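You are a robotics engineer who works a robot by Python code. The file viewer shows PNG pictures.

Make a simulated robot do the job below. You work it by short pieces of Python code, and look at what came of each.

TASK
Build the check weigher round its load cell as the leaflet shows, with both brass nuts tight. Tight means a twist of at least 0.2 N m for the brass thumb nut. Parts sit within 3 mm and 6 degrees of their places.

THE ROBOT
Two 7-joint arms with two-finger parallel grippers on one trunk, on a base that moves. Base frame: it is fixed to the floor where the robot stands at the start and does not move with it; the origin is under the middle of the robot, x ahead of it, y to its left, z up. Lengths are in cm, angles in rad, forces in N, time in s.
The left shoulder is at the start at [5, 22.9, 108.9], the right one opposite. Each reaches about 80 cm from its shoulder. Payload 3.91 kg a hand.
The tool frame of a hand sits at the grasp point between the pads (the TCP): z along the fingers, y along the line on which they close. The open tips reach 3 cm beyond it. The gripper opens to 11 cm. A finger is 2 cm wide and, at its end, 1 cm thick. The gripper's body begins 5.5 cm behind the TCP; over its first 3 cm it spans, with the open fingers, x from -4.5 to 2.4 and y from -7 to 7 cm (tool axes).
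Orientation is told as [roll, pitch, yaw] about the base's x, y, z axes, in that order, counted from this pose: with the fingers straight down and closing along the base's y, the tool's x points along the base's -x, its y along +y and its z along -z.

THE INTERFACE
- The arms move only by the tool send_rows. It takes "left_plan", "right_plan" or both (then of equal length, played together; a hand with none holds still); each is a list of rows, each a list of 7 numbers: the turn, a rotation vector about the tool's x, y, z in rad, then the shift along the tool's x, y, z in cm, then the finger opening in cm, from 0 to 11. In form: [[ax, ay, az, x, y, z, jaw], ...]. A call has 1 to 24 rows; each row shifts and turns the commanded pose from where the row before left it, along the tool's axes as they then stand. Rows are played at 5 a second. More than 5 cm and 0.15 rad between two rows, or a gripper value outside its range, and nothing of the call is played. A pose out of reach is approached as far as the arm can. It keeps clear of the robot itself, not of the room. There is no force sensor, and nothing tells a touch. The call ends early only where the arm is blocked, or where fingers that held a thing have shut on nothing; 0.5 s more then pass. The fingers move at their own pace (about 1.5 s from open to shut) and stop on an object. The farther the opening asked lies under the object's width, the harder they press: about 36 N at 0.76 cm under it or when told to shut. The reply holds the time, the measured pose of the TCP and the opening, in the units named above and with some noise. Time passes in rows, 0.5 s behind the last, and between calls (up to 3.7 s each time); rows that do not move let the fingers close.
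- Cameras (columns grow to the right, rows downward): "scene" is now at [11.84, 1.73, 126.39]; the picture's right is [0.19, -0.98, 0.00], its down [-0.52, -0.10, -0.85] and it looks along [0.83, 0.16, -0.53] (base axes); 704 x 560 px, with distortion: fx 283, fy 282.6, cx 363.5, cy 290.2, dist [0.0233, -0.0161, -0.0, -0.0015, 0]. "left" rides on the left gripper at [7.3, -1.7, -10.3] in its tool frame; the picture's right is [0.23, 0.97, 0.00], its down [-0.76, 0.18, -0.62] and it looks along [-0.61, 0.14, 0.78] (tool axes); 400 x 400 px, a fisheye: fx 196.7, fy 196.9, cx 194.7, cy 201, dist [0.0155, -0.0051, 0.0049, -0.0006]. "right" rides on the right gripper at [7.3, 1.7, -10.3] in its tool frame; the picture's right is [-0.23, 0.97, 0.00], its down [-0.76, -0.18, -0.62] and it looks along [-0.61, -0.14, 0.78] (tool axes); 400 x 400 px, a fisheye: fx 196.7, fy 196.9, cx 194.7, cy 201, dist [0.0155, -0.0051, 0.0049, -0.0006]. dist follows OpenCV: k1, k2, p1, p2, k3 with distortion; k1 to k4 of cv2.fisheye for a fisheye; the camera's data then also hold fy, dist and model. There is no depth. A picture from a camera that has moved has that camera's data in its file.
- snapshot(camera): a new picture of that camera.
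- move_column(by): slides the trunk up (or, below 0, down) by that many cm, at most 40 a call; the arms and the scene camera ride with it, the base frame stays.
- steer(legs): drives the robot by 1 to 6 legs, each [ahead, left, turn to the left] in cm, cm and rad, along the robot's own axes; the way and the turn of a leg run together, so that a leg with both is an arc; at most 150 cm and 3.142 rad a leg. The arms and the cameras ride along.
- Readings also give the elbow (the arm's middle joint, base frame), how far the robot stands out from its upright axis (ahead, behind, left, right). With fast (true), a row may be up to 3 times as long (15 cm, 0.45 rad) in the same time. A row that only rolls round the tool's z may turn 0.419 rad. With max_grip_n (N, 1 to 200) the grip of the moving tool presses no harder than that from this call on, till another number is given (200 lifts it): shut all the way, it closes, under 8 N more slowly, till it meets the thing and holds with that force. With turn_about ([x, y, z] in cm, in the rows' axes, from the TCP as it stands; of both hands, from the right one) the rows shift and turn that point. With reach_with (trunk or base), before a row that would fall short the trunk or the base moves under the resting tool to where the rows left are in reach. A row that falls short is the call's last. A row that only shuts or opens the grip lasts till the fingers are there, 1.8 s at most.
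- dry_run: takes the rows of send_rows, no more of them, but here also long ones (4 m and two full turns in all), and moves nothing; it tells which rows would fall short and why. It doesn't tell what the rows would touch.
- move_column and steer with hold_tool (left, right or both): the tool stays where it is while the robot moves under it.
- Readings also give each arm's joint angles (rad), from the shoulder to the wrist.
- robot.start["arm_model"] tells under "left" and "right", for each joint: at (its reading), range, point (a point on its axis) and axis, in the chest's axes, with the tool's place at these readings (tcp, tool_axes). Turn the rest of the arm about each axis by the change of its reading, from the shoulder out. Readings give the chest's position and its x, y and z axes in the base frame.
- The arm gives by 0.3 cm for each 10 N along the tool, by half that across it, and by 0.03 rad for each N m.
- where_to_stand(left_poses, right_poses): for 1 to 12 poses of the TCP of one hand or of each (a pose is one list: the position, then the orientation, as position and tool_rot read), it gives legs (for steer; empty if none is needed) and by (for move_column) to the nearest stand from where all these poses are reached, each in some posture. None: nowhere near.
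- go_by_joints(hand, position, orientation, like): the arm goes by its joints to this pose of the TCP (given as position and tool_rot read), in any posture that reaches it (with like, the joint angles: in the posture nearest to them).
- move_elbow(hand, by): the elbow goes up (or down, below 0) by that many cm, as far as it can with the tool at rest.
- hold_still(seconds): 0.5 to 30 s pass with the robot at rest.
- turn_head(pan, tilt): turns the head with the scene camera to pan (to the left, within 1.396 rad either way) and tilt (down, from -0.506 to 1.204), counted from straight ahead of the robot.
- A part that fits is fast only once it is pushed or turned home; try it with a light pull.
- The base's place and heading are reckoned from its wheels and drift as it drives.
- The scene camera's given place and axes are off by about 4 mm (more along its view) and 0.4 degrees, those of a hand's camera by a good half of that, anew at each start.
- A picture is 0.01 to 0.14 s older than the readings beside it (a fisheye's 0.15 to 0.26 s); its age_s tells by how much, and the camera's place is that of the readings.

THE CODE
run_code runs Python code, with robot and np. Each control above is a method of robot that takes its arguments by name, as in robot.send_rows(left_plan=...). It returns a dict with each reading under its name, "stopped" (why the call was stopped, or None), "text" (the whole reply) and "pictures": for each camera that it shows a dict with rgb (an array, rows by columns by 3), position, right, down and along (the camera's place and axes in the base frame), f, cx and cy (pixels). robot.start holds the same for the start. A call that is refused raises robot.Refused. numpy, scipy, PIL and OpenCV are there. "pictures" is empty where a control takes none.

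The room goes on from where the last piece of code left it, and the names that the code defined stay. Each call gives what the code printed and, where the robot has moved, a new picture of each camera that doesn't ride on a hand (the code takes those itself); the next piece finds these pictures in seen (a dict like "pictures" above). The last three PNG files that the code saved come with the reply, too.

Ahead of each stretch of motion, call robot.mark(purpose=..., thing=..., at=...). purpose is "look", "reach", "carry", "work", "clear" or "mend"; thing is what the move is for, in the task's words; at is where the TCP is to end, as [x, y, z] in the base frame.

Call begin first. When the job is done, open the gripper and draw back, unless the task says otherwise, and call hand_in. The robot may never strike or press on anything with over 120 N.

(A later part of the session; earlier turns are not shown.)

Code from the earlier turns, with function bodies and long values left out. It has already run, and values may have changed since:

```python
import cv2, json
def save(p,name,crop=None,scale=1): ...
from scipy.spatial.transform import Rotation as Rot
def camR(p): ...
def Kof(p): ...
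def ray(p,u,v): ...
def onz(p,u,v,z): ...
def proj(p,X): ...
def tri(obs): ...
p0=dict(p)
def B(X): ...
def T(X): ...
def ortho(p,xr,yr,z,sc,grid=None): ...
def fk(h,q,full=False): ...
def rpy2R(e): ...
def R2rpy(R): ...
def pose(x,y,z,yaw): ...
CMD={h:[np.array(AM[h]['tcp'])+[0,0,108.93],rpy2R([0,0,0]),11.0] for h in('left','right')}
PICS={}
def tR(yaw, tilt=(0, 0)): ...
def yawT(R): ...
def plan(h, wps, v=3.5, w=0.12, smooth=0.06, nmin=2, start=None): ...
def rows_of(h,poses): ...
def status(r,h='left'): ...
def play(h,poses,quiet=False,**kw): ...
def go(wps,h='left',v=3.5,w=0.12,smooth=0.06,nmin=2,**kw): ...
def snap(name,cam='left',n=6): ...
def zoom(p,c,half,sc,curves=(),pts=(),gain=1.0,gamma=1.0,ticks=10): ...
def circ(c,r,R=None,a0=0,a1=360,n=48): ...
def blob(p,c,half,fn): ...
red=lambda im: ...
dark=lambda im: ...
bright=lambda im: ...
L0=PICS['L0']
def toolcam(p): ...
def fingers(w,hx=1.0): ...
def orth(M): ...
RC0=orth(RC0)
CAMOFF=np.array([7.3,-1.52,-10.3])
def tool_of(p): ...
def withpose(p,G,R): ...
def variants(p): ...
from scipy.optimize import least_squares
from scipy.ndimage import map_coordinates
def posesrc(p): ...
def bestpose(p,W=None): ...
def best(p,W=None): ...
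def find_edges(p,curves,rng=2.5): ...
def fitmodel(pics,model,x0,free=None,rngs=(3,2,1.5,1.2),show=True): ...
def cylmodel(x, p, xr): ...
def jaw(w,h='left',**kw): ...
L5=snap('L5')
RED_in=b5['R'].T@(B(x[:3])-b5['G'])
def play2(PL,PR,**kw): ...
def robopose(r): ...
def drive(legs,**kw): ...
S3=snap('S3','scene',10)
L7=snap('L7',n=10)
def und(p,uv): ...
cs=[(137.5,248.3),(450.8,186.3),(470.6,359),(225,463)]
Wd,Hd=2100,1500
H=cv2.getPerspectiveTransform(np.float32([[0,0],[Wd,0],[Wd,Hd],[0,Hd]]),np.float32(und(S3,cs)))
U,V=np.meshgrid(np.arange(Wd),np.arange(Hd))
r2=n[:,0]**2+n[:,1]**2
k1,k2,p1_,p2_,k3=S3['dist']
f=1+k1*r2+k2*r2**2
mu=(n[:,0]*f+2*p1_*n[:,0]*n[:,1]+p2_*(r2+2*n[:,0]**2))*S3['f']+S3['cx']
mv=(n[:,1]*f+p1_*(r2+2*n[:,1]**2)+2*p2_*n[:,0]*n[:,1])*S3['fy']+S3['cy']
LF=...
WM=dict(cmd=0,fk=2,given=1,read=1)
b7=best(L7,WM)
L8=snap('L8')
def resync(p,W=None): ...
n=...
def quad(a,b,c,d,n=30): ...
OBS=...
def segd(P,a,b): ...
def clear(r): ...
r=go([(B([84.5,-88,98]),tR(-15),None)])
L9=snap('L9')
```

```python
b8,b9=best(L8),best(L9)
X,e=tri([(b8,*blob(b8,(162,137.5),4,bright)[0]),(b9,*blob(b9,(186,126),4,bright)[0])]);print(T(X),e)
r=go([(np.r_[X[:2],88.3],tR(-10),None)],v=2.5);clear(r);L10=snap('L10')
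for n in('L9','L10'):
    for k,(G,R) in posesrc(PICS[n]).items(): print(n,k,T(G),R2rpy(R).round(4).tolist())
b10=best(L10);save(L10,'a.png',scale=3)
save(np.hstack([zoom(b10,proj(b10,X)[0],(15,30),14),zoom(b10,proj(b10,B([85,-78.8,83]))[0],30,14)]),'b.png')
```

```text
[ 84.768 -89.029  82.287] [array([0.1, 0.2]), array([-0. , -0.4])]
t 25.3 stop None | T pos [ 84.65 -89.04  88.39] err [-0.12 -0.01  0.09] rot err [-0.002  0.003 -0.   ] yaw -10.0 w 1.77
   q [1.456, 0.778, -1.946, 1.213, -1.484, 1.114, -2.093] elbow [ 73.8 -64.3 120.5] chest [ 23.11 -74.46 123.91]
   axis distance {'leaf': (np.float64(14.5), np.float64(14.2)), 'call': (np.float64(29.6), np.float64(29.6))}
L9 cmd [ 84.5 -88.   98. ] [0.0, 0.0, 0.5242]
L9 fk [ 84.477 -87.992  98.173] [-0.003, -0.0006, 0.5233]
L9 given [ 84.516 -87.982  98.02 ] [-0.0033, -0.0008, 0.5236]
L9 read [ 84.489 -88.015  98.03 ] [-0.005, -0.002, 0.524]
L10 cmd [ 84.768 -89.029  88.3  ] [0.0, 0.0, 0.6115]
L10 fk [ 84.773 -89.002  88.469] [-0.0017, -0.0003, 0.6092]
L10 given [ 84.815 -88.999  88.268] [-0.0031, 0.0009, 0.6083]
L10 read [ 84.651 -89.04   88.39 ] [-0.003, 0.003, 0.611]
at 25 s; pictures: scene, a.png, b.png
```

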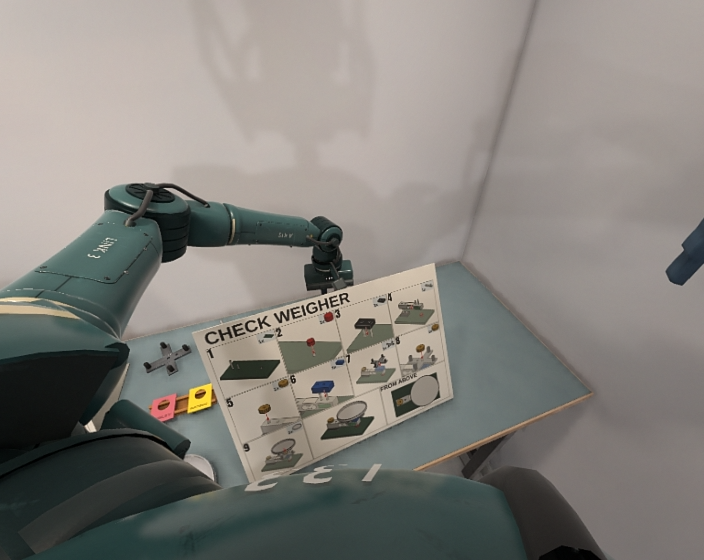

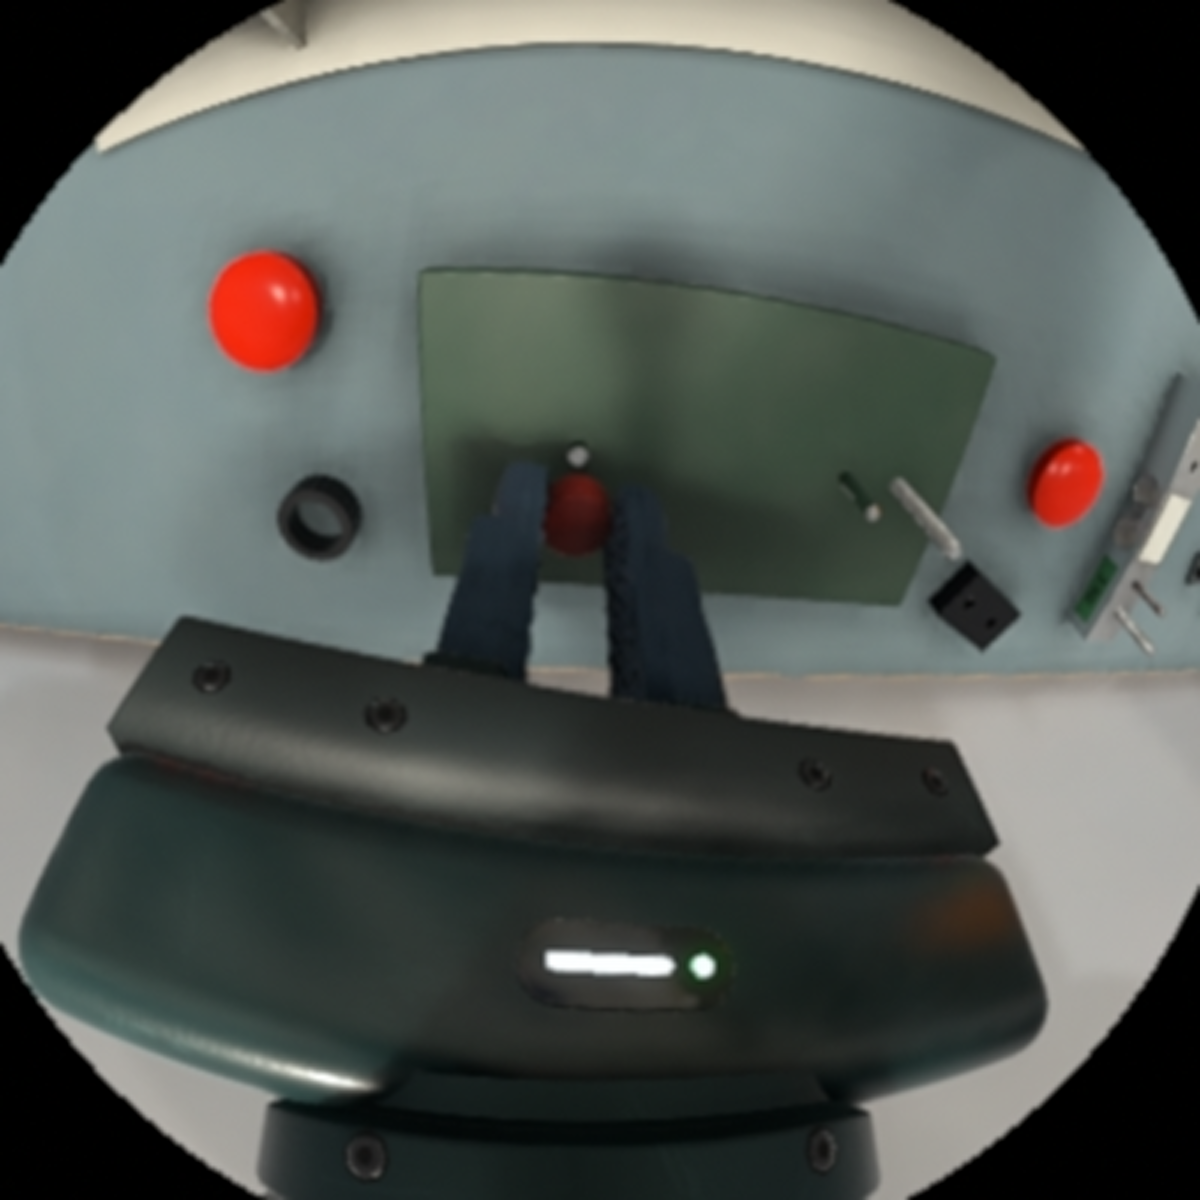

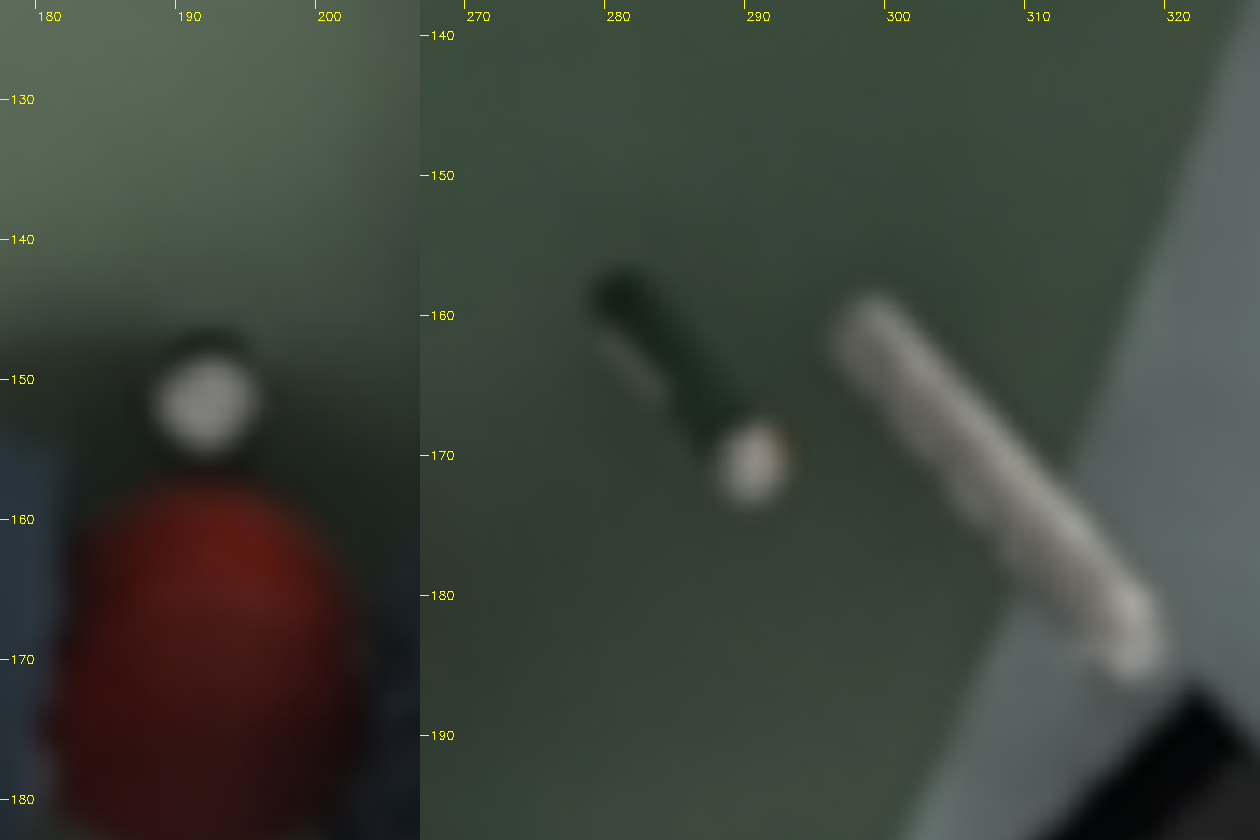

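```python
FIX=Rot.from_rotvec([-0.0027,0,-0.001]).as_matrix()
CMD['left'][1]=FIX@CMD['left'][1]
for n in('L9','L10'): PICS[n]['cmd'][1]=FIX@PICS[n]['cmd'][1]
b8,b9,b10=best(L8),best(L9),best(L10)
def Rz(a): return Rot.from_euler('z',np.radians(a)).as_matrix()
def seg(a,b,n=16,t0=0.1,t1=0.9):
    t=np.linspace(t0,t1,n)[:,None];return np.array(a)*(1-t)+np.array(b)*t
def loc(x,P): return B(np.array(x[:3])+np.array(P,float)@Rz(x[3]).T)   # x = X,Y,Z,yaw in table frame
def platemodel(x,p,xr):
    w,l=x[4]/2,x[5]/2
    cs=[seg([-w,-l,0],[-w,l,0],30),seg([w,l,0],[w,-l,0],20,0.05,0.5),seg([-w,l,0],[w,l,0],20),seg([-w,-l,0],[w,-l,0],20)]
    return [loc(x,c) for c in cs]
for z in(81.0,81.4):
    xp=fitmodel([b8,b9,b10],platemodel,[85,-84.6,z,-1,11,19],rngs=(4,3,2,1.5,1.2))
for b in(b8,b9,b10): fitmodel([b],platemodel,np.r_[xp[:4],11,19],free=range(4))
pins=[(b8,*blob(b8,(162,137.5),4,bright)[0]),(b9,*blob(b9,(186,126),4,bright)[0]),(b10,*blob(b10,(192,151.5),5,lambda im:im[...,2])[0])]
X,e=tri(pins);print(T(X),e,blob(b10,(192,151.5),5,lambda im:im[...,2]))
print([T(onz(*pins[2],z)) for z in(81.5,81.8,82.1)])
X2,e=tri([(b8,*blob(b8,(202.5,130.5),3,bright)[0]),(b9,*blob(b9,(256,131),4,bright)[0]),(b10,*blob(b10,(290.5,170.5),5,bright)[0])]);print('dowel',T(X2),e)
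save(zoom(b10,(235,150),(105,70),6,platemodel(xp,b10,xp),ticks=20),'a.png')
save(zoom(b9,(215,125),(80,50),8,platemodel(xp,b10,xp),ticks=20),'b.png')
```

```text
fit [ 85.042 -84.626  80.904  -0.496  11.191  19.279] rms 0.42
fit [ 85.041 -84.626  80.902  -0.511  11.19   19.28 ] rms 0.42
fit [ 84.583 -84.516  81.762  -1.628  11.     19.   ] rms 0.21
fit [ 84.917 -84.705  81.397  -0.35   11.     19.   ] rms 0.38
fit [ 84.949 -84.657  81.12   -0.69   11.     19.   ] rms 0.39
[ 84.821 -89.069  82.002] [array([0.2, 0. ]), array([-0.1, -0.5]), array([-0.2,  0.6])] (array([192.271, 151.556]), np.float64(2.9753920221238395))
[array([ 84.986, -89.048,  81.5  ]), array([ 84.852, -89.051,  81.8  ]), array([ 84.718, -89.054,  82.1  ])]
dowel [ 84.996 -79.881  83.892] [array([ 0.2, -0. ]), array([-0.6, -0.3]), array([0.4, 0.4])]
at 25 s; pictures: a.png, b.png
```

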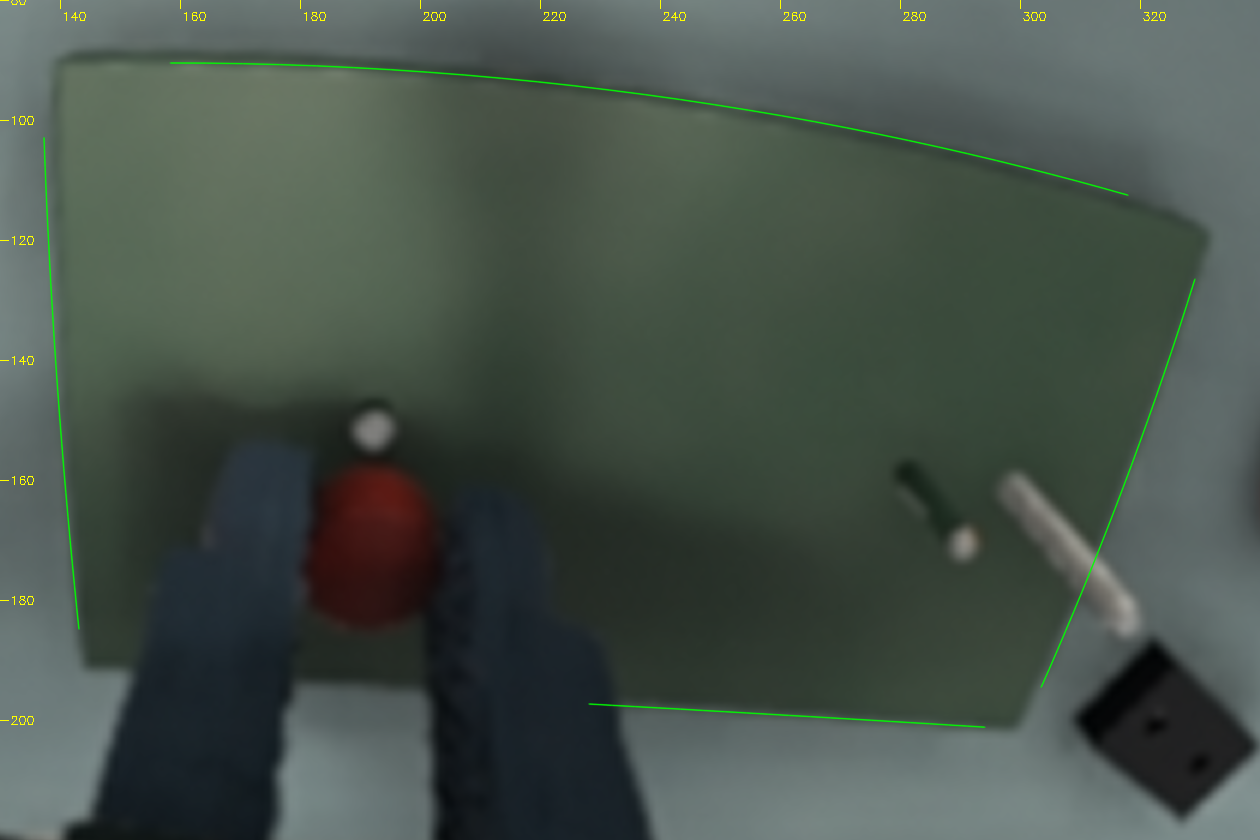

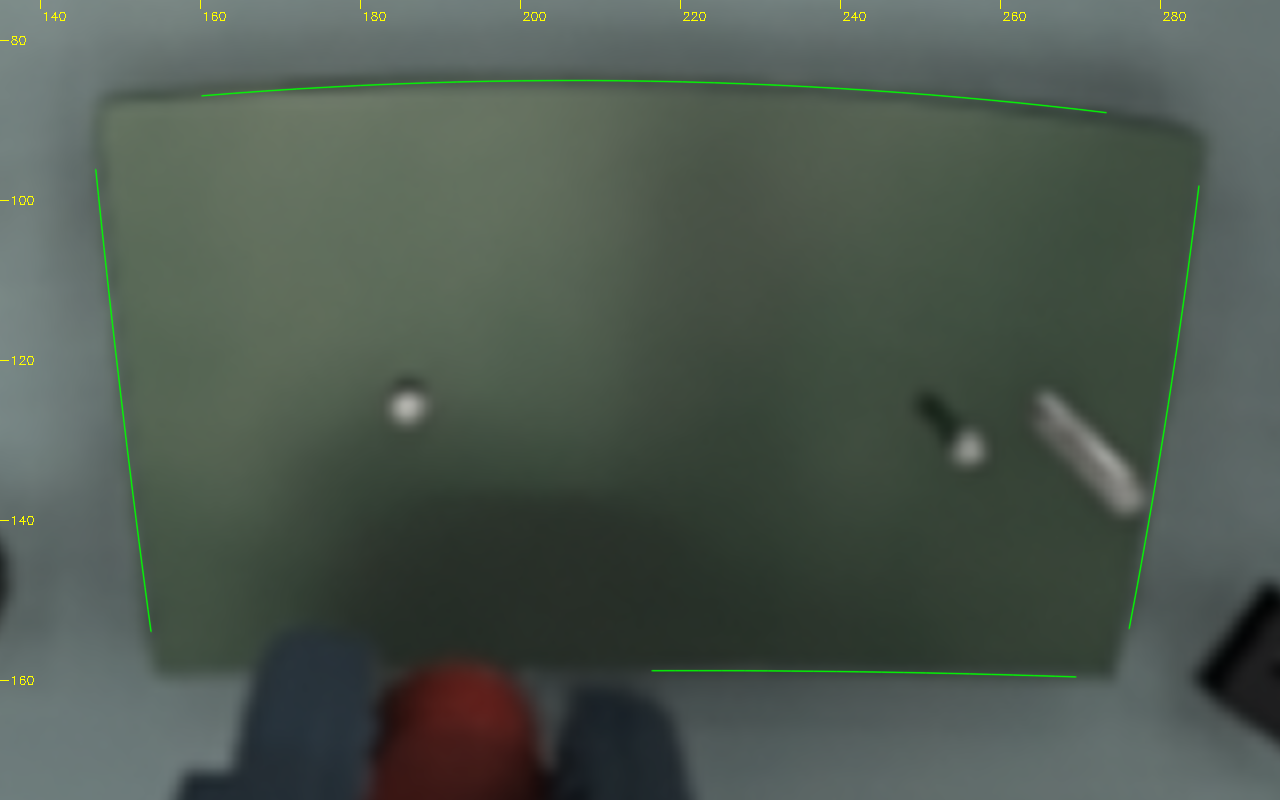

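```python
from scipy.ndimage import spline_filter
class Cv(np.ndarray): pass
def kind(c,k,w=1.0):
    c=np.array(c).view(Cv);c.k=k;c.w=w;return c
def find_edges(p,curves,rng=2.5):
    im=p['f32'];out=[]
    if 'spl' not in p: p['spl']=[spline_filter(im[...,k],3) for k in range(3)]
    for cu in curves:
        k=getattr(cu,'k','grad');cw=getattr(cu,'w',1.0)
        uv=proj(p,np.array(cu));tg=np.gradient(uv,axis=0);tg/=np.linalg.norm(tg,axis=1)[:,None]+1e-9;n=np.c_[-tg[:,1],tg[:,0]]
        ss=np.arange(-rng-1.5,rng+1.51,0.05);Q=uv[:,None]+ss[None,:,None]*n[:,None]
        pr=np.stack([map_coordinates(p['spl'][j],[Q[...,1],Q[...,0]],order=3,prefilter=False) for j in range(3)],-1)
        sm=ss[30:-30];d=pr[:,45:-15]-pr[:,15:-45]
        if k=='grad': g=np.linalg.norm(d,axis=-1)/1.5
        elif k=='ridge': l=pr.sum(-1);g=(l[:,60:]+l[:,:-60])/2-l[:,30:-30]
        else: g=np.abs(d@np.array(k))*3
        i=g.argmax(1);gm=g.max(1)
        w=((i>0)&(i<len(sm)-1))*np.clip(gm/12,0,1)*(gm>2.0)*cw*(uv.min(1)>3)*(uv.max(1)<(396 if im.shape[0]==400 else 700))
        if 'mask' in p: w=w*(map_coordinates(p['mask'],[uv[:,1],uv[:,0]],order=0)==0)
        out.append((uv+sm[i][:,None]*n,n,w))
    return [np.concatenate(x) for x in zip(*out)]
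def handmask(w,extra=()):
    m=np.zeros((400,400),np.uint8);tc=withpose(L0,np.zeros(3),np.eye(3))
    def hull(P): cv2.fillConvexPoly(m,cv2.convexHull(np.round(proj(tc,P)).astype(np.int32)),1)
    for sg in(1,-1):
        hull([[a,sg*(w/2+b),c] for a in(-1,1) for b in(0.05,1.0) for c in(3,0,-5)]);hull([[a,sg*(w/2+b),c] for a in(-1,1) for b in(0.05,1.6) for c in(0.2,-5)])
    cv2.fillPoly(m,[np.int32([[0,290],[36,240],[60,204],[180,228],[318,247],[399,330],[399,399],[0,399]])],1)
    for P in extra: hull(P)
    return cv2.dilate(m,np.ones((5,5),np.uint8))
HE=np.zeros(6)  # correction: rotation about the fingertip point (tool axes), shift
def hepose(p,G,R,he):
    Rr=Rot.from_rotvec(he[:3]).as_matrix();tip=np.array([0,0,2.5]);q=dict(p)
    q['position']=G+R@(tip+Rr@(CAMOFF-tip)+he[3:]);q['right'],q['down'],q['along']=(R@Rr@RC0).T;q['G']=G;q['R']=R;return q
def best(p,W=None,extra=()):
    G,R=bestpose(p,W);q=hepose(p,G,R,HE);q['mask']=handmask(p['r']['left_width'],extra);return q
def platemodel(x,p,xr,th=1.0):
    w,l=x[4]/2,x[5]/2;c=Rz(xr[3]).T@(T(p['position'])-xr[:3]);out=[]
    for a,b,nrm,d in(([-w,-l],[-w,l],[-1,0],xr[4]/2),([w,l],[w,-l],[1,0],xr[4]/2),([-w,l],[w,l],[0,1],xr[5]/2),([-w,-l],[w,-l],[0,-1],xr[5]/2)):
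        o=c[:2]@nrm-d;wpx=o/np.hypot(o,c[2])**2*197*th
        if wpx<0.1: out.append(kind(loc(x,seg(a+[0],b+[0],30,.04,.96)),(-0.3,1,-1.2)))
        elif wpx<3.5: out.append(kind(loc(x,seg(a+[-th/2],b+[-th/2],30,.04,.96)),'ridge',0.6 if wpx>0.5 else 0))
        else: out.append(kind(loc(x,seg(a+[-th],b+[-th],30,.04,.96)),'grad',0.6));out.append(kind(loc(x,seg(a+[0],b+[0],30,.04,.96)),'grad',0.6))
    return out
capH=[np.r_[circ([0,0,2.2],.95,np.eye(3)),circ([0,0,3.3],.95,np.eye(3))]]
b8,b9,b10=[best(q,extra=capH) for q in(L8,L9,L10)]
xp=fitmodel([b8,b9,b10],platemodel,[85,-84.55,81.1,-0.7,11,19],rngs=(3,2,1.5,1.5))
for b in(b8,b9,b10): fitmodel([b],platemodel,np.r_[xp[:4],11,19],free=range(5),rngs=(2,1.5,1.5))
save(zoom(b10,(235,150),(105,70),6,platemodel(xp,b10,xp),ticks=20),'a.png')
def bundle(pics,model,x0,free,tracks=(),he_sig=(.004,.004,.004,.03,.03,.08),sp=0.04,sr=0.001,rngs=(1.5,1.5),ew=0.35):
    x=np.array(x0,float);free=list(free);nv=len(pics);he=HE.copy();dv=np.zeros((nv,6))
    Xs=np.array([tri([(pics[i],*uv) for i,uv in t])[0] for t in tracks]).reshape(-1,3)
    def cams(he,dv): return [hepose(p,p['G']+d[:3],Rot.from_rotvec(d[3:]).as_matrix()@p['R'],he) for p,d in zip(pics,dv)]
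    for rng in rngs:
        xr=x.copy();C0=cams(he,dv);E=[find_edges(c,model(x,c,xr),rng) if not c.get('nomodel') else None for c in C0]
        def unp(y):
            z=x.copy();z[free]=y[:len(free)];k=len(free);return z,y[k:k+6],y[k+6:k+6+6*nv].reshape(nv,6),y[k+6+6*nv:].reshape(-1,3)
        def res(y):
            z,h,d,X=unp(y);C=cams(h,d)
            R=[((proj(c,np.concatenate(model(z,c0,xr)))-e[0])*e[1]).sum(1)*e[2]*ew/0.2 for c,c0,e in zip(C,C0,E) if e is not None]
            R+=[(proj(C[i],X[j])[0]-uv)/0.2 for j,t in enumerate(tracks) for i,uv in t]
            R=np.concatenate(R);R=np.sign(R)*np.sqrt(2*(np.sqrt(1+R**2)-1))
            return np.r_[R,(h-HE)/he_sig,(d/np.r_[[sp]*3,[sr]*3]).ravel()]
        o=least_squares(res,np.r_[x[free],he,dv.ravel(),Xs.ravel()],x_scale='jac',max_nfev=30);x,he,dv,Xs=unp(o.x)
    sd=np.sqrt(np.diag(np.linalg.pinv(o.jac.T@o.jac)));C=cams(he,dv)
    print('x',x,'sd',sd[:len(free)]);print('he',he.round(4).tolist(),'sd',sd[len(free):len(free)+6].round(4).tolist())
    for j,t in enumerate(tracks): print(' pt',T(Xs[j]),'res',[round(float(np.linalg.norm(proj(C[i],Xs[j])[0]-uv)),2) for i,uv in t])
    print('dv',np.c_[T(dv[:,:3]),dv[:,3:]])
    return x,he,C,Xs
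def track(pics,X,half_cm,fn,idx=None):
    t=[]
    for i,p in enumerate(pics):
        if idx is not None and i not in idx: continue
        h=max(2,int(round(half_cm*197/np.linalg.norm(X-p['position']))));c=proj(p,X)[0]
        if c.min()<h+3 or c.max()>396-h: continue
        for k in range(2): c=blob(p,c,h,fn)[0]
        t.append((i,c))
    return t
P=[b8,b9,b10]
blue=lambda im:im[...,2]
H1=tri([(b8,278.5,86.7),(b9,359.5,103)])[0];H2=tri([(b8,279.5,96.5),(b9,356.5,115.6)])[0];K1=tri([(b9,295.3,159),(b10,322.5,201)])[0];K2=tri([(b9,304,165),(b10,330,207.3)])[0]
tr=[track(P,X,.5,blue),track(P,X2,.45,bright),track(P,H1,.6,dark,[0,1]),track(P,H2,.6,dark,[0,1]),track(P,K1,.45,dark,[1,2]),track(P,K2,.45,dark,[1,2])]
xb,he,C,Xs=bundle(P,platemodel,xp,range(6),tr)
```

```text
fit [ 85.031 -84.631  80.929  -1.35   11.031  19.206] rms 0.25
fit [ 84.856 -84.585  81.422  -1.383  10.869  19.   ] rms 0.11
fit [ 84.92  -84.697  81.355  -1.125  10.916  19.   ] rms 0.11
fit [ 84.969 -84.657  81.078  -1.366  10.927  19.   ] rms 0.17
x [ 85.06  -84.608  80.916  -1.291  11.059  19.25 ] sd [0.058 0.053 0.12  0.235 0.041 0.063]
he [-0.002, -0.0007, -0.0003, 0.0025, -0.0017, 0.0003] sd [0.0022, 0.002, 0.0037, 0.0299, 0.0299, 0.08]
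 pt [ 85.004 -89.062  81.54 ] res [0.4, 0.27, 0.13]
 pt [ 85.098 -79.781  83.687] res [0.37, 0.51, 0.11]
 pt [ 79.007 -61.238  81.729] res [0.14, 0.1]
 pt [ 81.202 -61.315  81.772] res [0.06, 0.04]
 pt [ 90.522 -71.259  80.768] res [0.28, 0.19]
 pt [ 91.596 -69.185  80.744] res [0.15, 0.12]
dv [[-0.008  0.016  0.015  0.     0.     0.001]
 [ 0.009  0.004 -0.063  0.     0.    -0.001]
 [-0.001 -0.02   0.048 -0.    -0.     0.001]]
at 25 s; pictures: a.png
```

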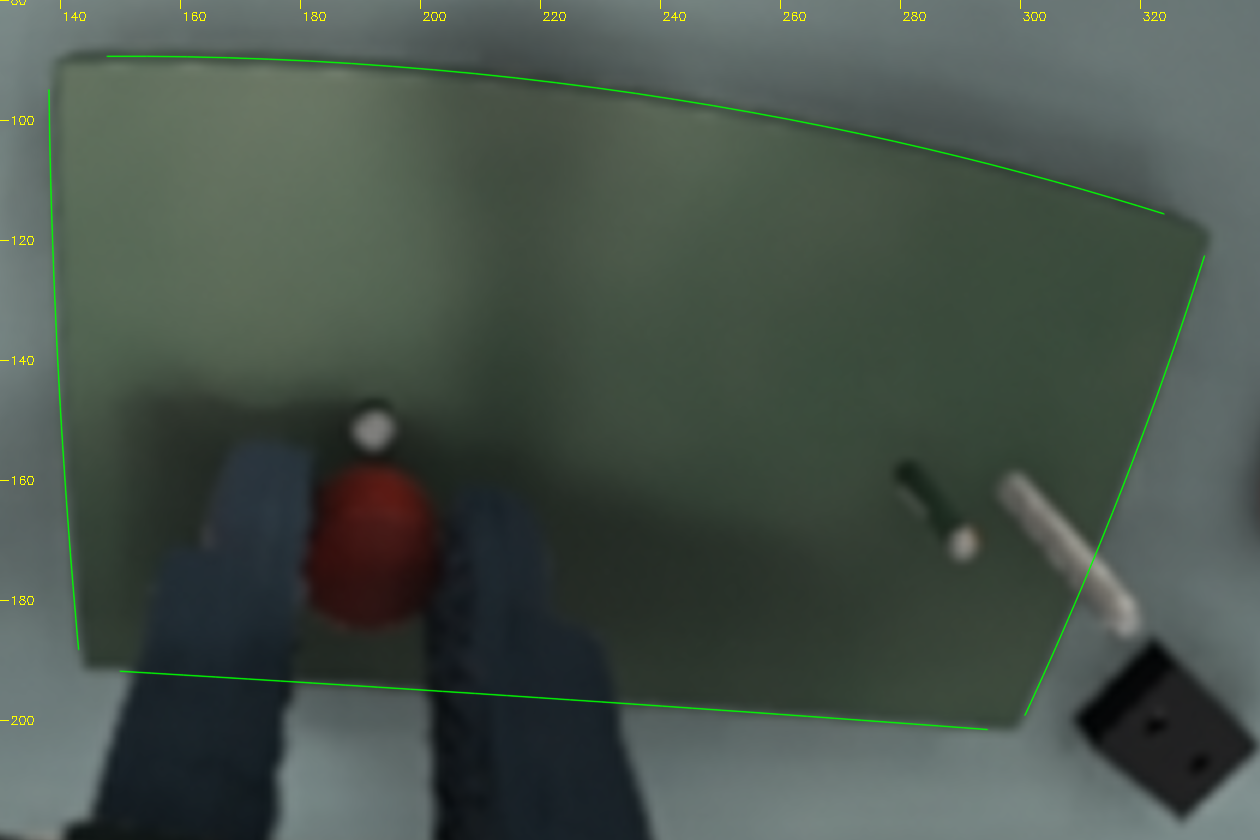

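```python
def inhand(b,x): return b['R'].T@(B(x[:3])-b['G'])
def nomask(b): q=dict(b);q.pop('mask',None);return q
xc=fitmodel([nomask(b10)],cylmodel,np.r_[T(b10['G']+b10['R']@RED_in),.87,1.0],free=[0,1]);print(inhand(b10,xc),RED_in)
RED_in=(RED_in+inhand(b10,xc))/2
PIN=B([84.94,-89.05,81.0]);Rp=tR(-10);bias=CMD['left'][0]-b10['G'];print('bias',T(bias))
seat=PIN-Rp@(RED_in+[0,0,1.0])+bias;print(T(seat))
r=go([(seat+[0,0,1.2],Rp,None)],v=1.5)
b11=best(snap('L11'),extra=capH);print(T(b11['G']))
PLATE=np.array([85.03,-84.6,81.0,-1.35,11.0,19.1])
for b in(b10,b11):
    xx=fitmodel([b],platemodel,PLATE,free=range(4),rngs=(2,1.5,1.5));print('G rel plate',T(b['G'])-xx[:3],'dowel',T(onz(b,*track([b],Xs[1],.45,bright)[0][1],83.7)))
save(zoom(b11,(195,170),(60,45),10,gain=1.5),'a.png')
```

```text
fit [ 84.781 -89.022  86.129   0.87    1.   ] rms 0.35
[-0.026  0.004  2.237] [-0.064 -0.015  2.237]
bias [ 0.01  -0.012 -0.066]
[ 84.907 -89.049  84.171]
t 26.3 stop None | T pos [ 84.95 -89.02  85.51] err [0.05 0.03 0.14] rot err [-0.003  0.002 -0.   ] yaw -10.0 w 1.77
   q [1.391, 0.74, -1.941, 1.134, -1.48, 1.068, -2.126] elbow [ 73.3 -65.3 118.8] chest [ 23.06 -74.44 123.92]
[ 84.977 -89.037  85.523]
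fit [ 85.013 -84.632  80.982  -1.349  11.     19.1  ] rms 0.17
G rel plate [-0.255 -4.385  7.384] dowel [ 85.061 -79.82   83.7  ]
fit [ 85.069 -84.536  80.983  -1.24   11.     19.1  ] rms 0.14
G rel plate [-0.092 -4.501  4.54 ] dowel [ 85.108 -79.751  83.7  ]
at 26 s; pictures: scene, a.png
```

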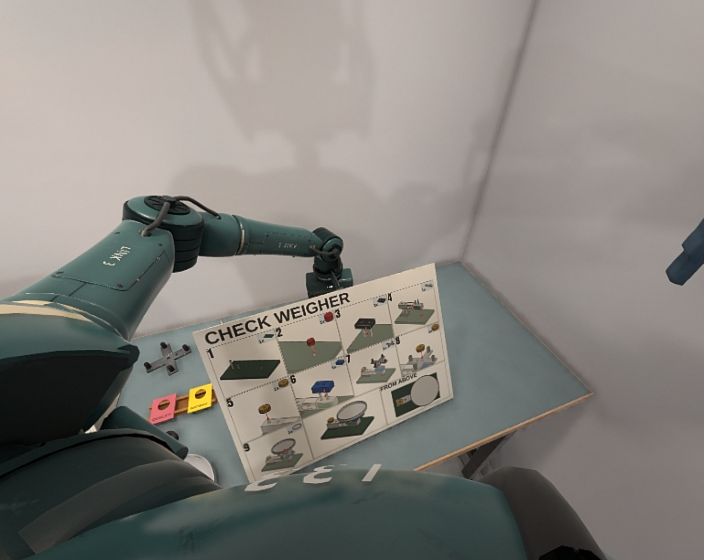

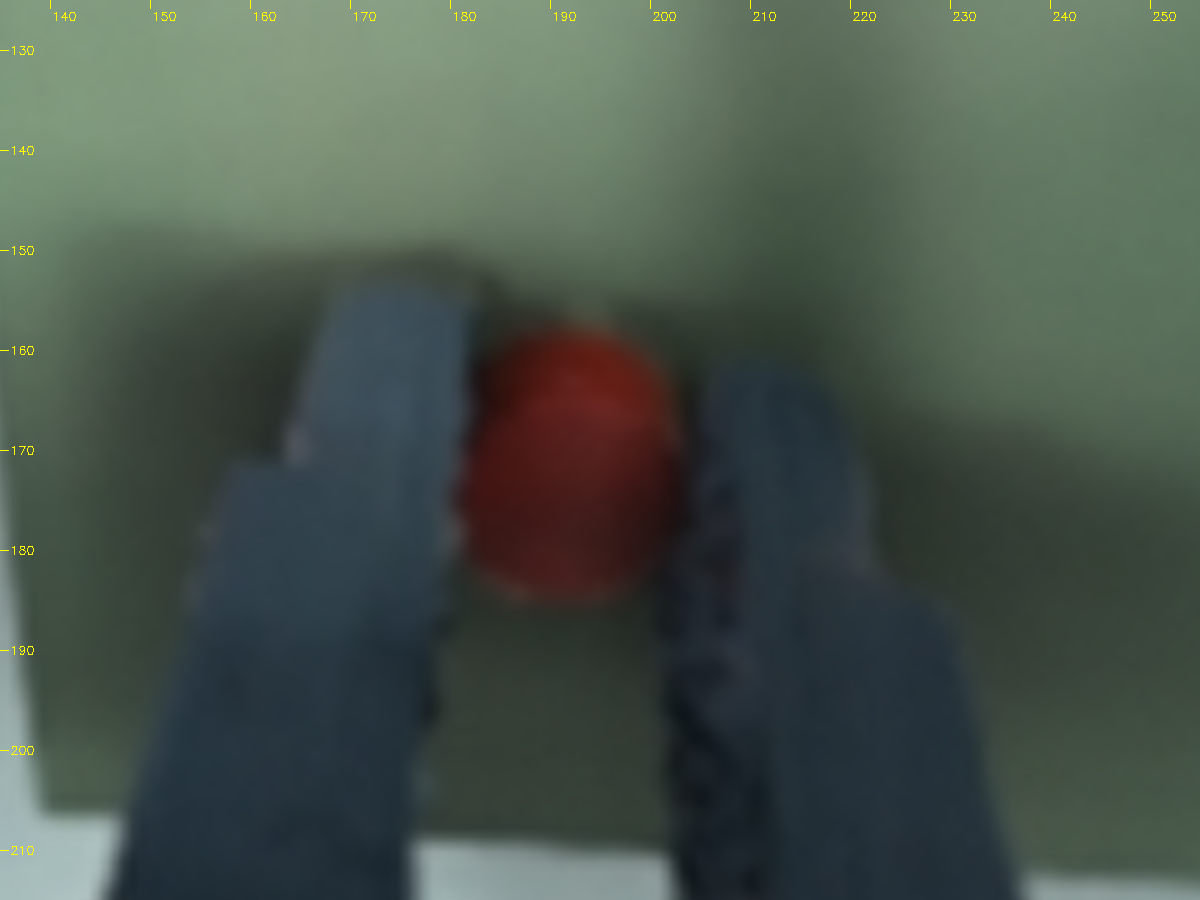

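```python
def relplate(name,extra=(),W=None,show=True):
    b=best(snap(name),W,extra=extra);xx=fitmodel([b],platemodel,PLATE,free=range(4),rngs=(3,2,1.5,1.5),show=show);b['plate']=xx
    print(name,'G',T(b['G']),'G-cmd',T(b['G']-CMD['left'][0]),'G rel plate',T(b['G'])-xx[:3]);return b
seat=seat+B([-0.02,0.07,-0.08])
robot.mark(purpose='work',thing='red stop',at=list(seat))
r=go([(seat+[0,0,0.8],None,None),(seat-[0,0,0.12],None,None)],v=0.4)
b12=relplate('L12',capH,WM)
xc=fitmodel([nomask(b12)],cylmodel,np.r_[T(b12['G']+b12['R']@RED_in),.87,1.0],free=[0,1]);print(inhand(b12,xc),RED_in)
save(zoom(b12,(195,170),(60,45),10,gain=1.5),'a.png')
```

```text
t 27.9 stop None | T pos [ 85.05 -88.8   84.61] err [0.16 0.18 0.64] rot err [ 0.    -0.009  0.001] yaw -10.0 w 1.75
   q [1.372, 0.73, -1.944, 1.121, -1.492, 1.051, -2.119] elbow [ 73.4 -65.7 118.5] chest [ 23.04 -74.46 123.71]
fit [ 85.098 -84.481  81.073  -1.283  11.     19.1  ] rms 0.17
L12 G [ 85.008 -88.914  84.573] G-cmd [0.121 0.065 0.602] G rel plate [-0.091 -4.433  3.5  ]
fit [ 85.208 -88.911  82.337   0.87    1.   ] rms 0.30
[-0.176  0.032  2.238] [-0.045 -0.006  2.237]
at 28 s; pictures: scene, a.png
```

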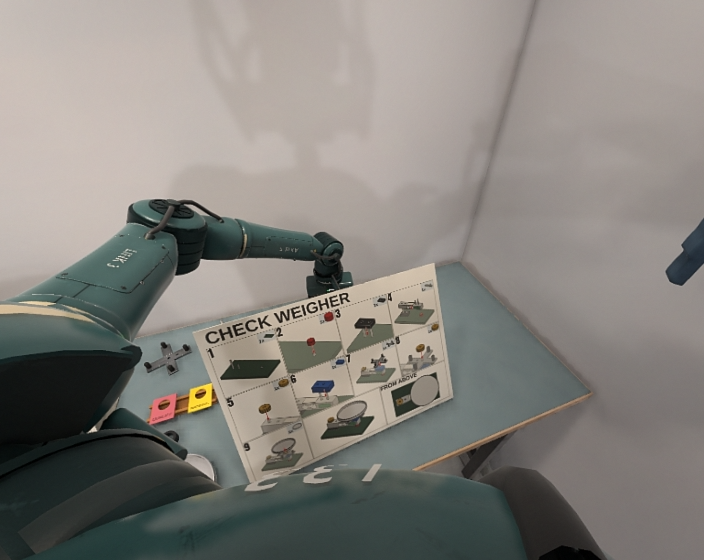

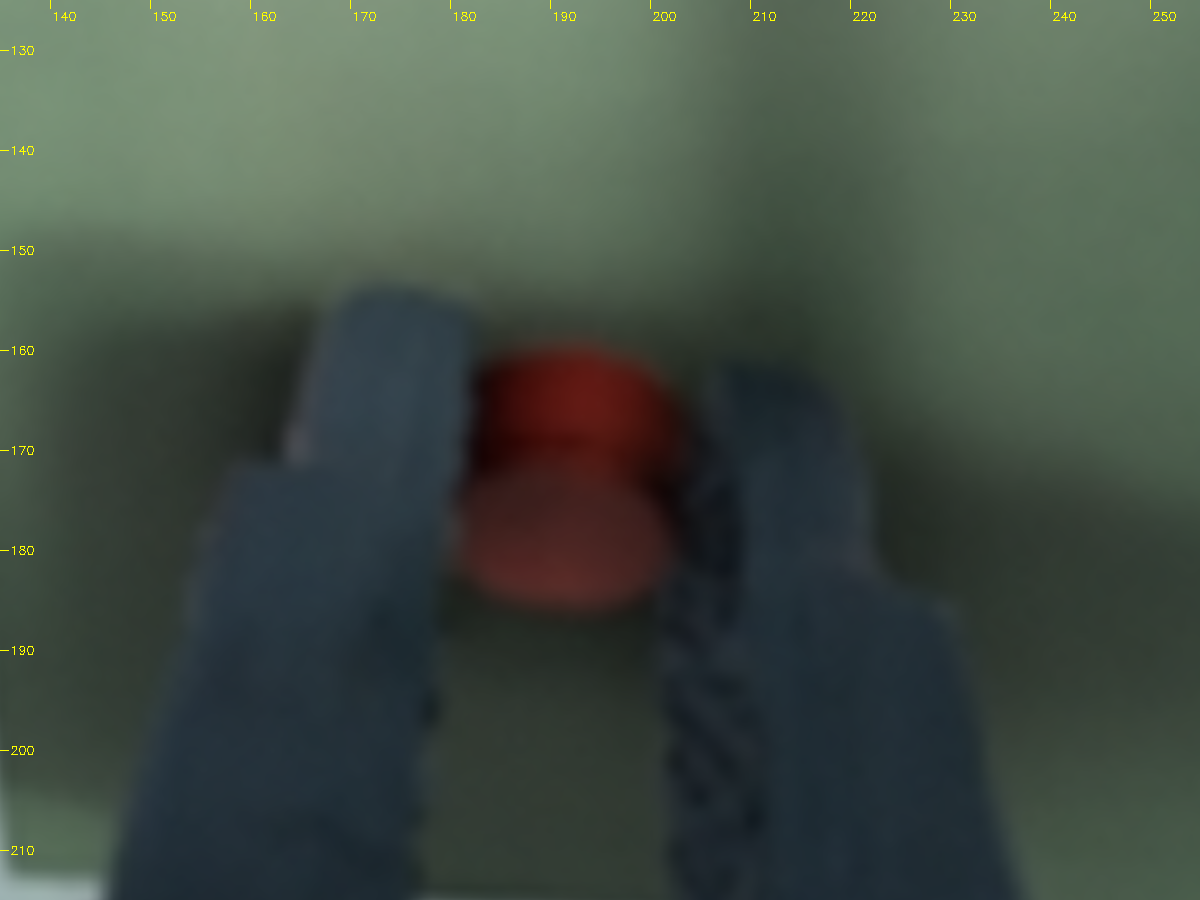

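```python
def tcyl(x,p,xr,r=0.88,h=1.0):  # tool frame centre x,y,z, tilt about tool y (deg)
    R=p['R']@Rot.from_euler('y',np.radians(x[3])).as_matrix();c=p['G']+p['R']@x[:3];h=x[4]
    return [circ(c-R[:,2]*h/2,r,R,a0=95,a1=235,n=24),circ(c-R[:,2]*h/2,r,R,a0=-70,a1=55,n=20),circ(c+R[:,2]*h/2,r,R,a0=-65,a1=50,n=20)]
nb=nomask(b12)
xt=fitmodel([nb],tcyl,[-0.08,0,2.7,20,1.0],free=[0,1,3,4])
xt=fitmodel([nb],tcyl,[-0.08,0,2.7,20,1.0],free=[0,1,3])
xt0=fitmodel([nomask(b11)],tcyl,[-0.05,0,2.737,0,1.0],free=[0,1,3])
xt1=fitmodel([nomask(b10)],tcyl,[-0.05,0,2.737,0,1.0],free=[0,1,3])
xt2=fitmodel([nomask(best(L5))],tcyl,[-0.05,0,2.737,0,1.0],free=[0,1,3])
save(np.hstack([zoom(nb,(192,172),20,16,tcyl(xt,nb,xt),gain=2.2),zoom(b11,(192,172),20,16,tcyl(xt0,b11,xt),gain=2.2)]),'a.png')
save(np.hstack([zoom(b10,(192,151),10,30,gain=2.5),zoom(b9,(186,126),10,30,gain=2)]),'b.png')
save(np.hstack([zoom(p0,(428,243),10,30,gain=1.3),zoom(S3,(260,151),10,30,gain=1.5)]),'c.png')
```

```text
fit [-0.177 -0.027  2.7   22.238  1.131] rms 0.22
fit [-0.164 -0.012  2.7   10.546  1.   ] rms 0.27
fit [-0.051  0.009  2.737 -0.966  1.   ] rms 0.27
fit [-0.03  -0.031  2.737 -1.1    1.   ] rms 0.32
fit [-0.065 -0.026  2.737  0.18   1.   ] rms 0.23
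at 28 s; pictures: a.png, b.png, c.png
```

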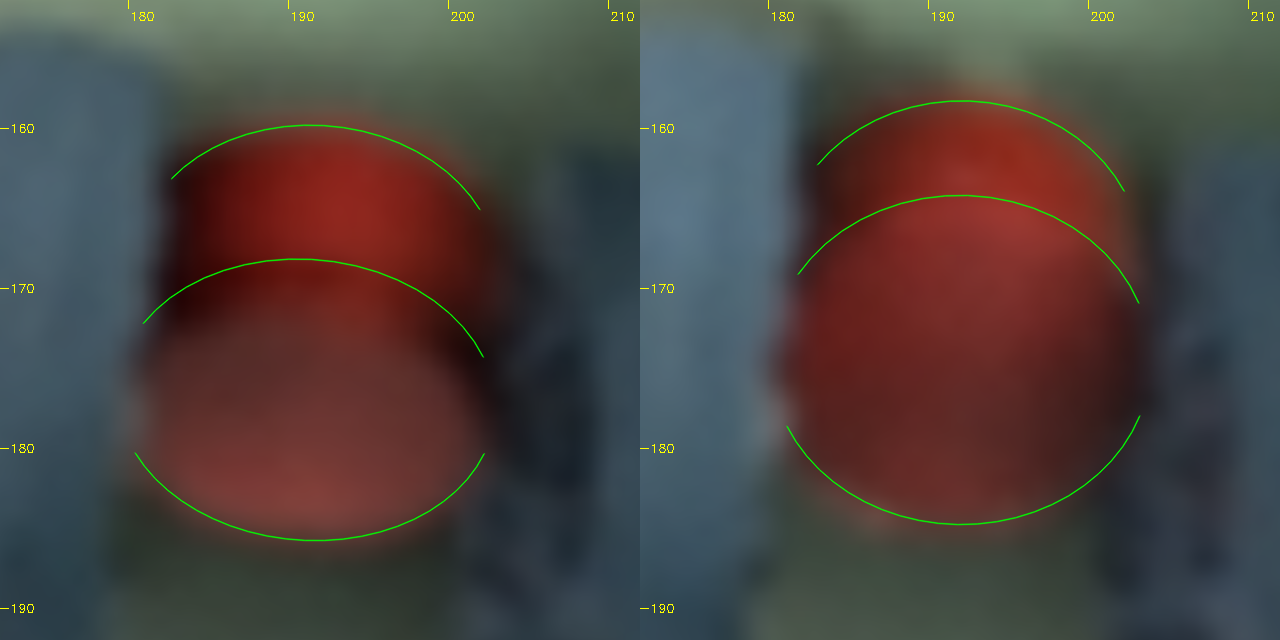

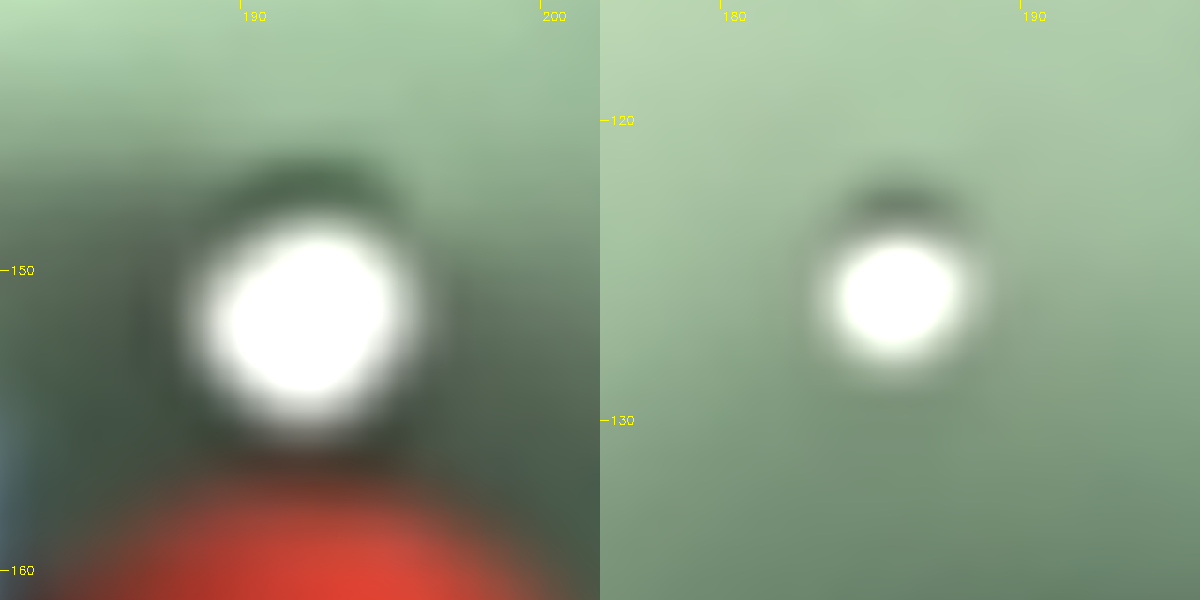

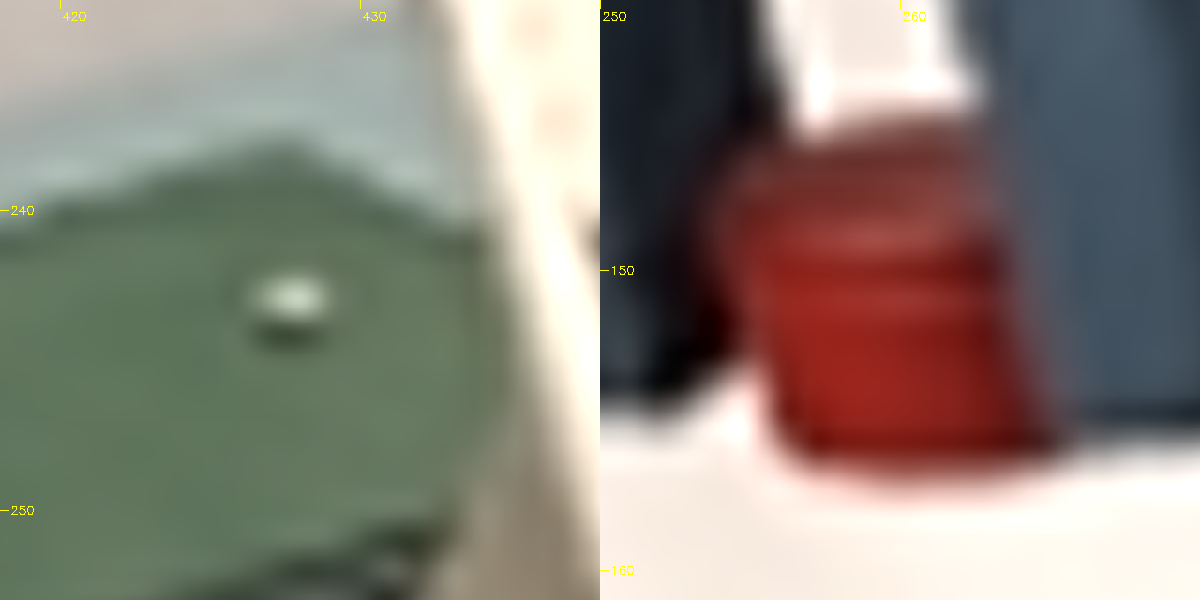

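```python
robot.mark(purpose='mend',thing='red stop',at=list(seat))
sp=seat+Rp@[-1.9,0,0]
r=go([(seat+[0,0,1.5],None,None),(sp+[0,0,1.5],None,None),(sp+[0,0,0.5],None,None),(sp-[0,0,0.12],None,None)],v=0.8)
b13=relplate('L13',capH,WM);nb=nomask(b13)
xt=fitmodel([nb],tcyl,[-0.08,0,2.7,5,1.05],free=[0,1,3,4])
save(zoom(nb,(192,165),30,16,tcyl(xt,nb,xt),gain=1.8),'a.png')
```

```text
t 29.9 stop None | T pos [ 86.71 -89.37  84.66] err [-0.05 -0.07  0.69] rot err [-0.001 -0.009 -0.001] yaw -10.1 w 1.74
   q [1.349, 0.691, -1.916, 1.004, -1.457, 1.066, -2.206] elbow [ 73.  -66.4 117.8] chest [ 23.08 -74.49 123.72]
fit [ 84.992 -84.528  81.106  -1.313  11.     19.1  ] rms 0.15
L13 G [ 86.762 -89.355  84.527] G-cmd [ 0.005 -0.046  0.556] G rel plate [ 1.771 -4.827  3.421]
fit [-0.199  0.005  2.7    6.711  1.042] rms 0.33
at 30 s; pictures: scene, a.png
```

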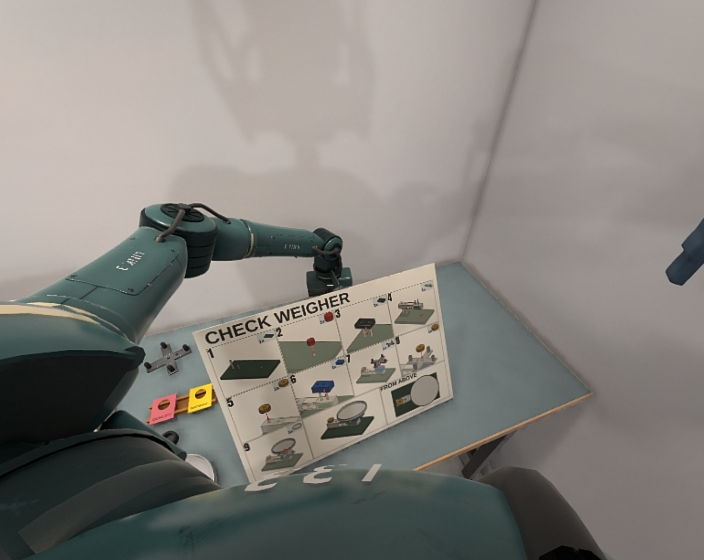

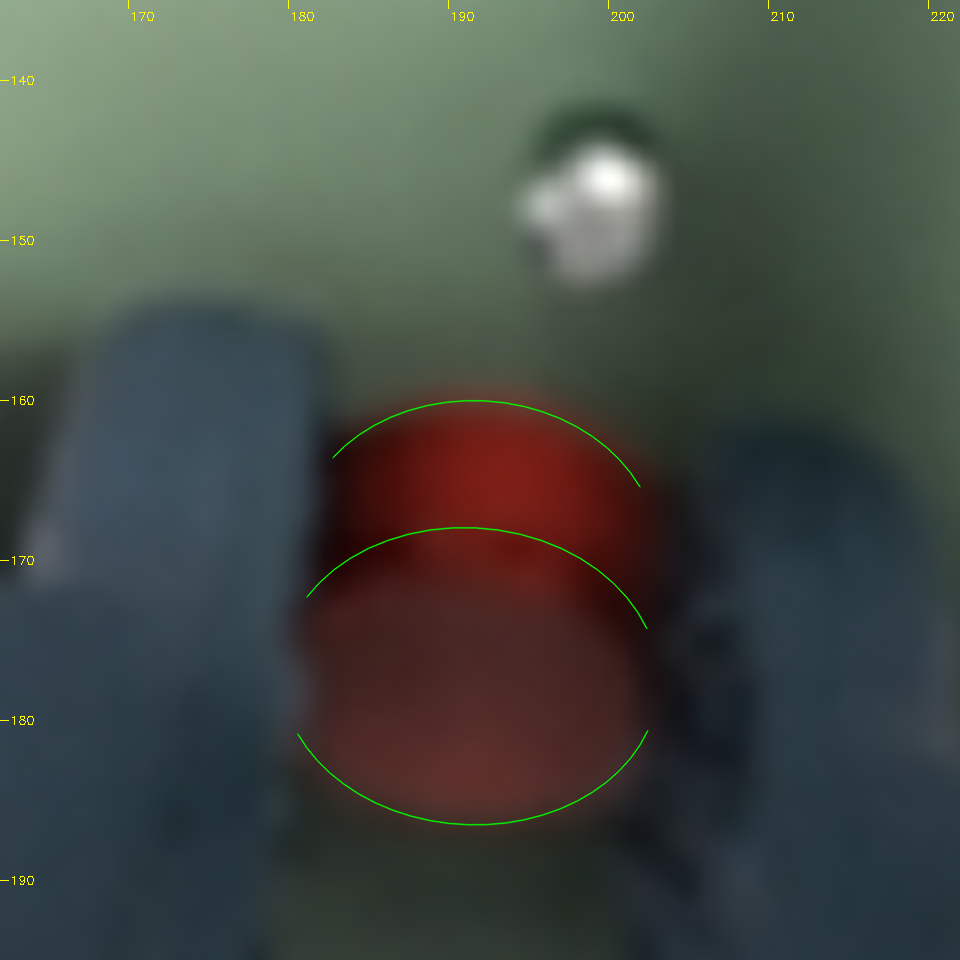

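```python
r=jaw(2.5)
b14=relplate('L14',capH);nb=nomask(b14)
xc=fitmodel([nb],cylmodel,np.r_[T(b14['G']+b14['R']@[-0.15,0,0])[:2],b14['plate'][2]+1.0,.87,1.0],free=[0,1,3,4]);print(inhand(b14,xc))
save(zoom(nb,(192,165),30,16,cylmodel(xc,nb,xc),gain=1.8),'a.png')
```

```text
t 30.5 stop None | T pos [ 86.93 -89.35  84.46] err [ 0.18 -0.04  0.49] rot err [-0.002  0.001  0.002] yaw -9.9 w 2.55
   q [1.346, 0.688, -1.911, 0.988, -1.447, 1.073, -2.22] elbow [ 72.9 -66.8 117.6] chest [ 23.08 -74.49 123.7 ]
fit [ 84.997 -84.502  81.044  -1.357  11.     19.1  ] rms 0.21
L14 G [ 86.897 -89.276  84.292] G-cmd [0.139 0.033 0.321] G rel plate [ 1.9   -4.774  3.248]
fit [ 86.846 -89.34   82.044   0.935   0.011] rms 0.24
[ 0.04  -0.072  2.248]
at 31 s; pictures: scene, a.png
```

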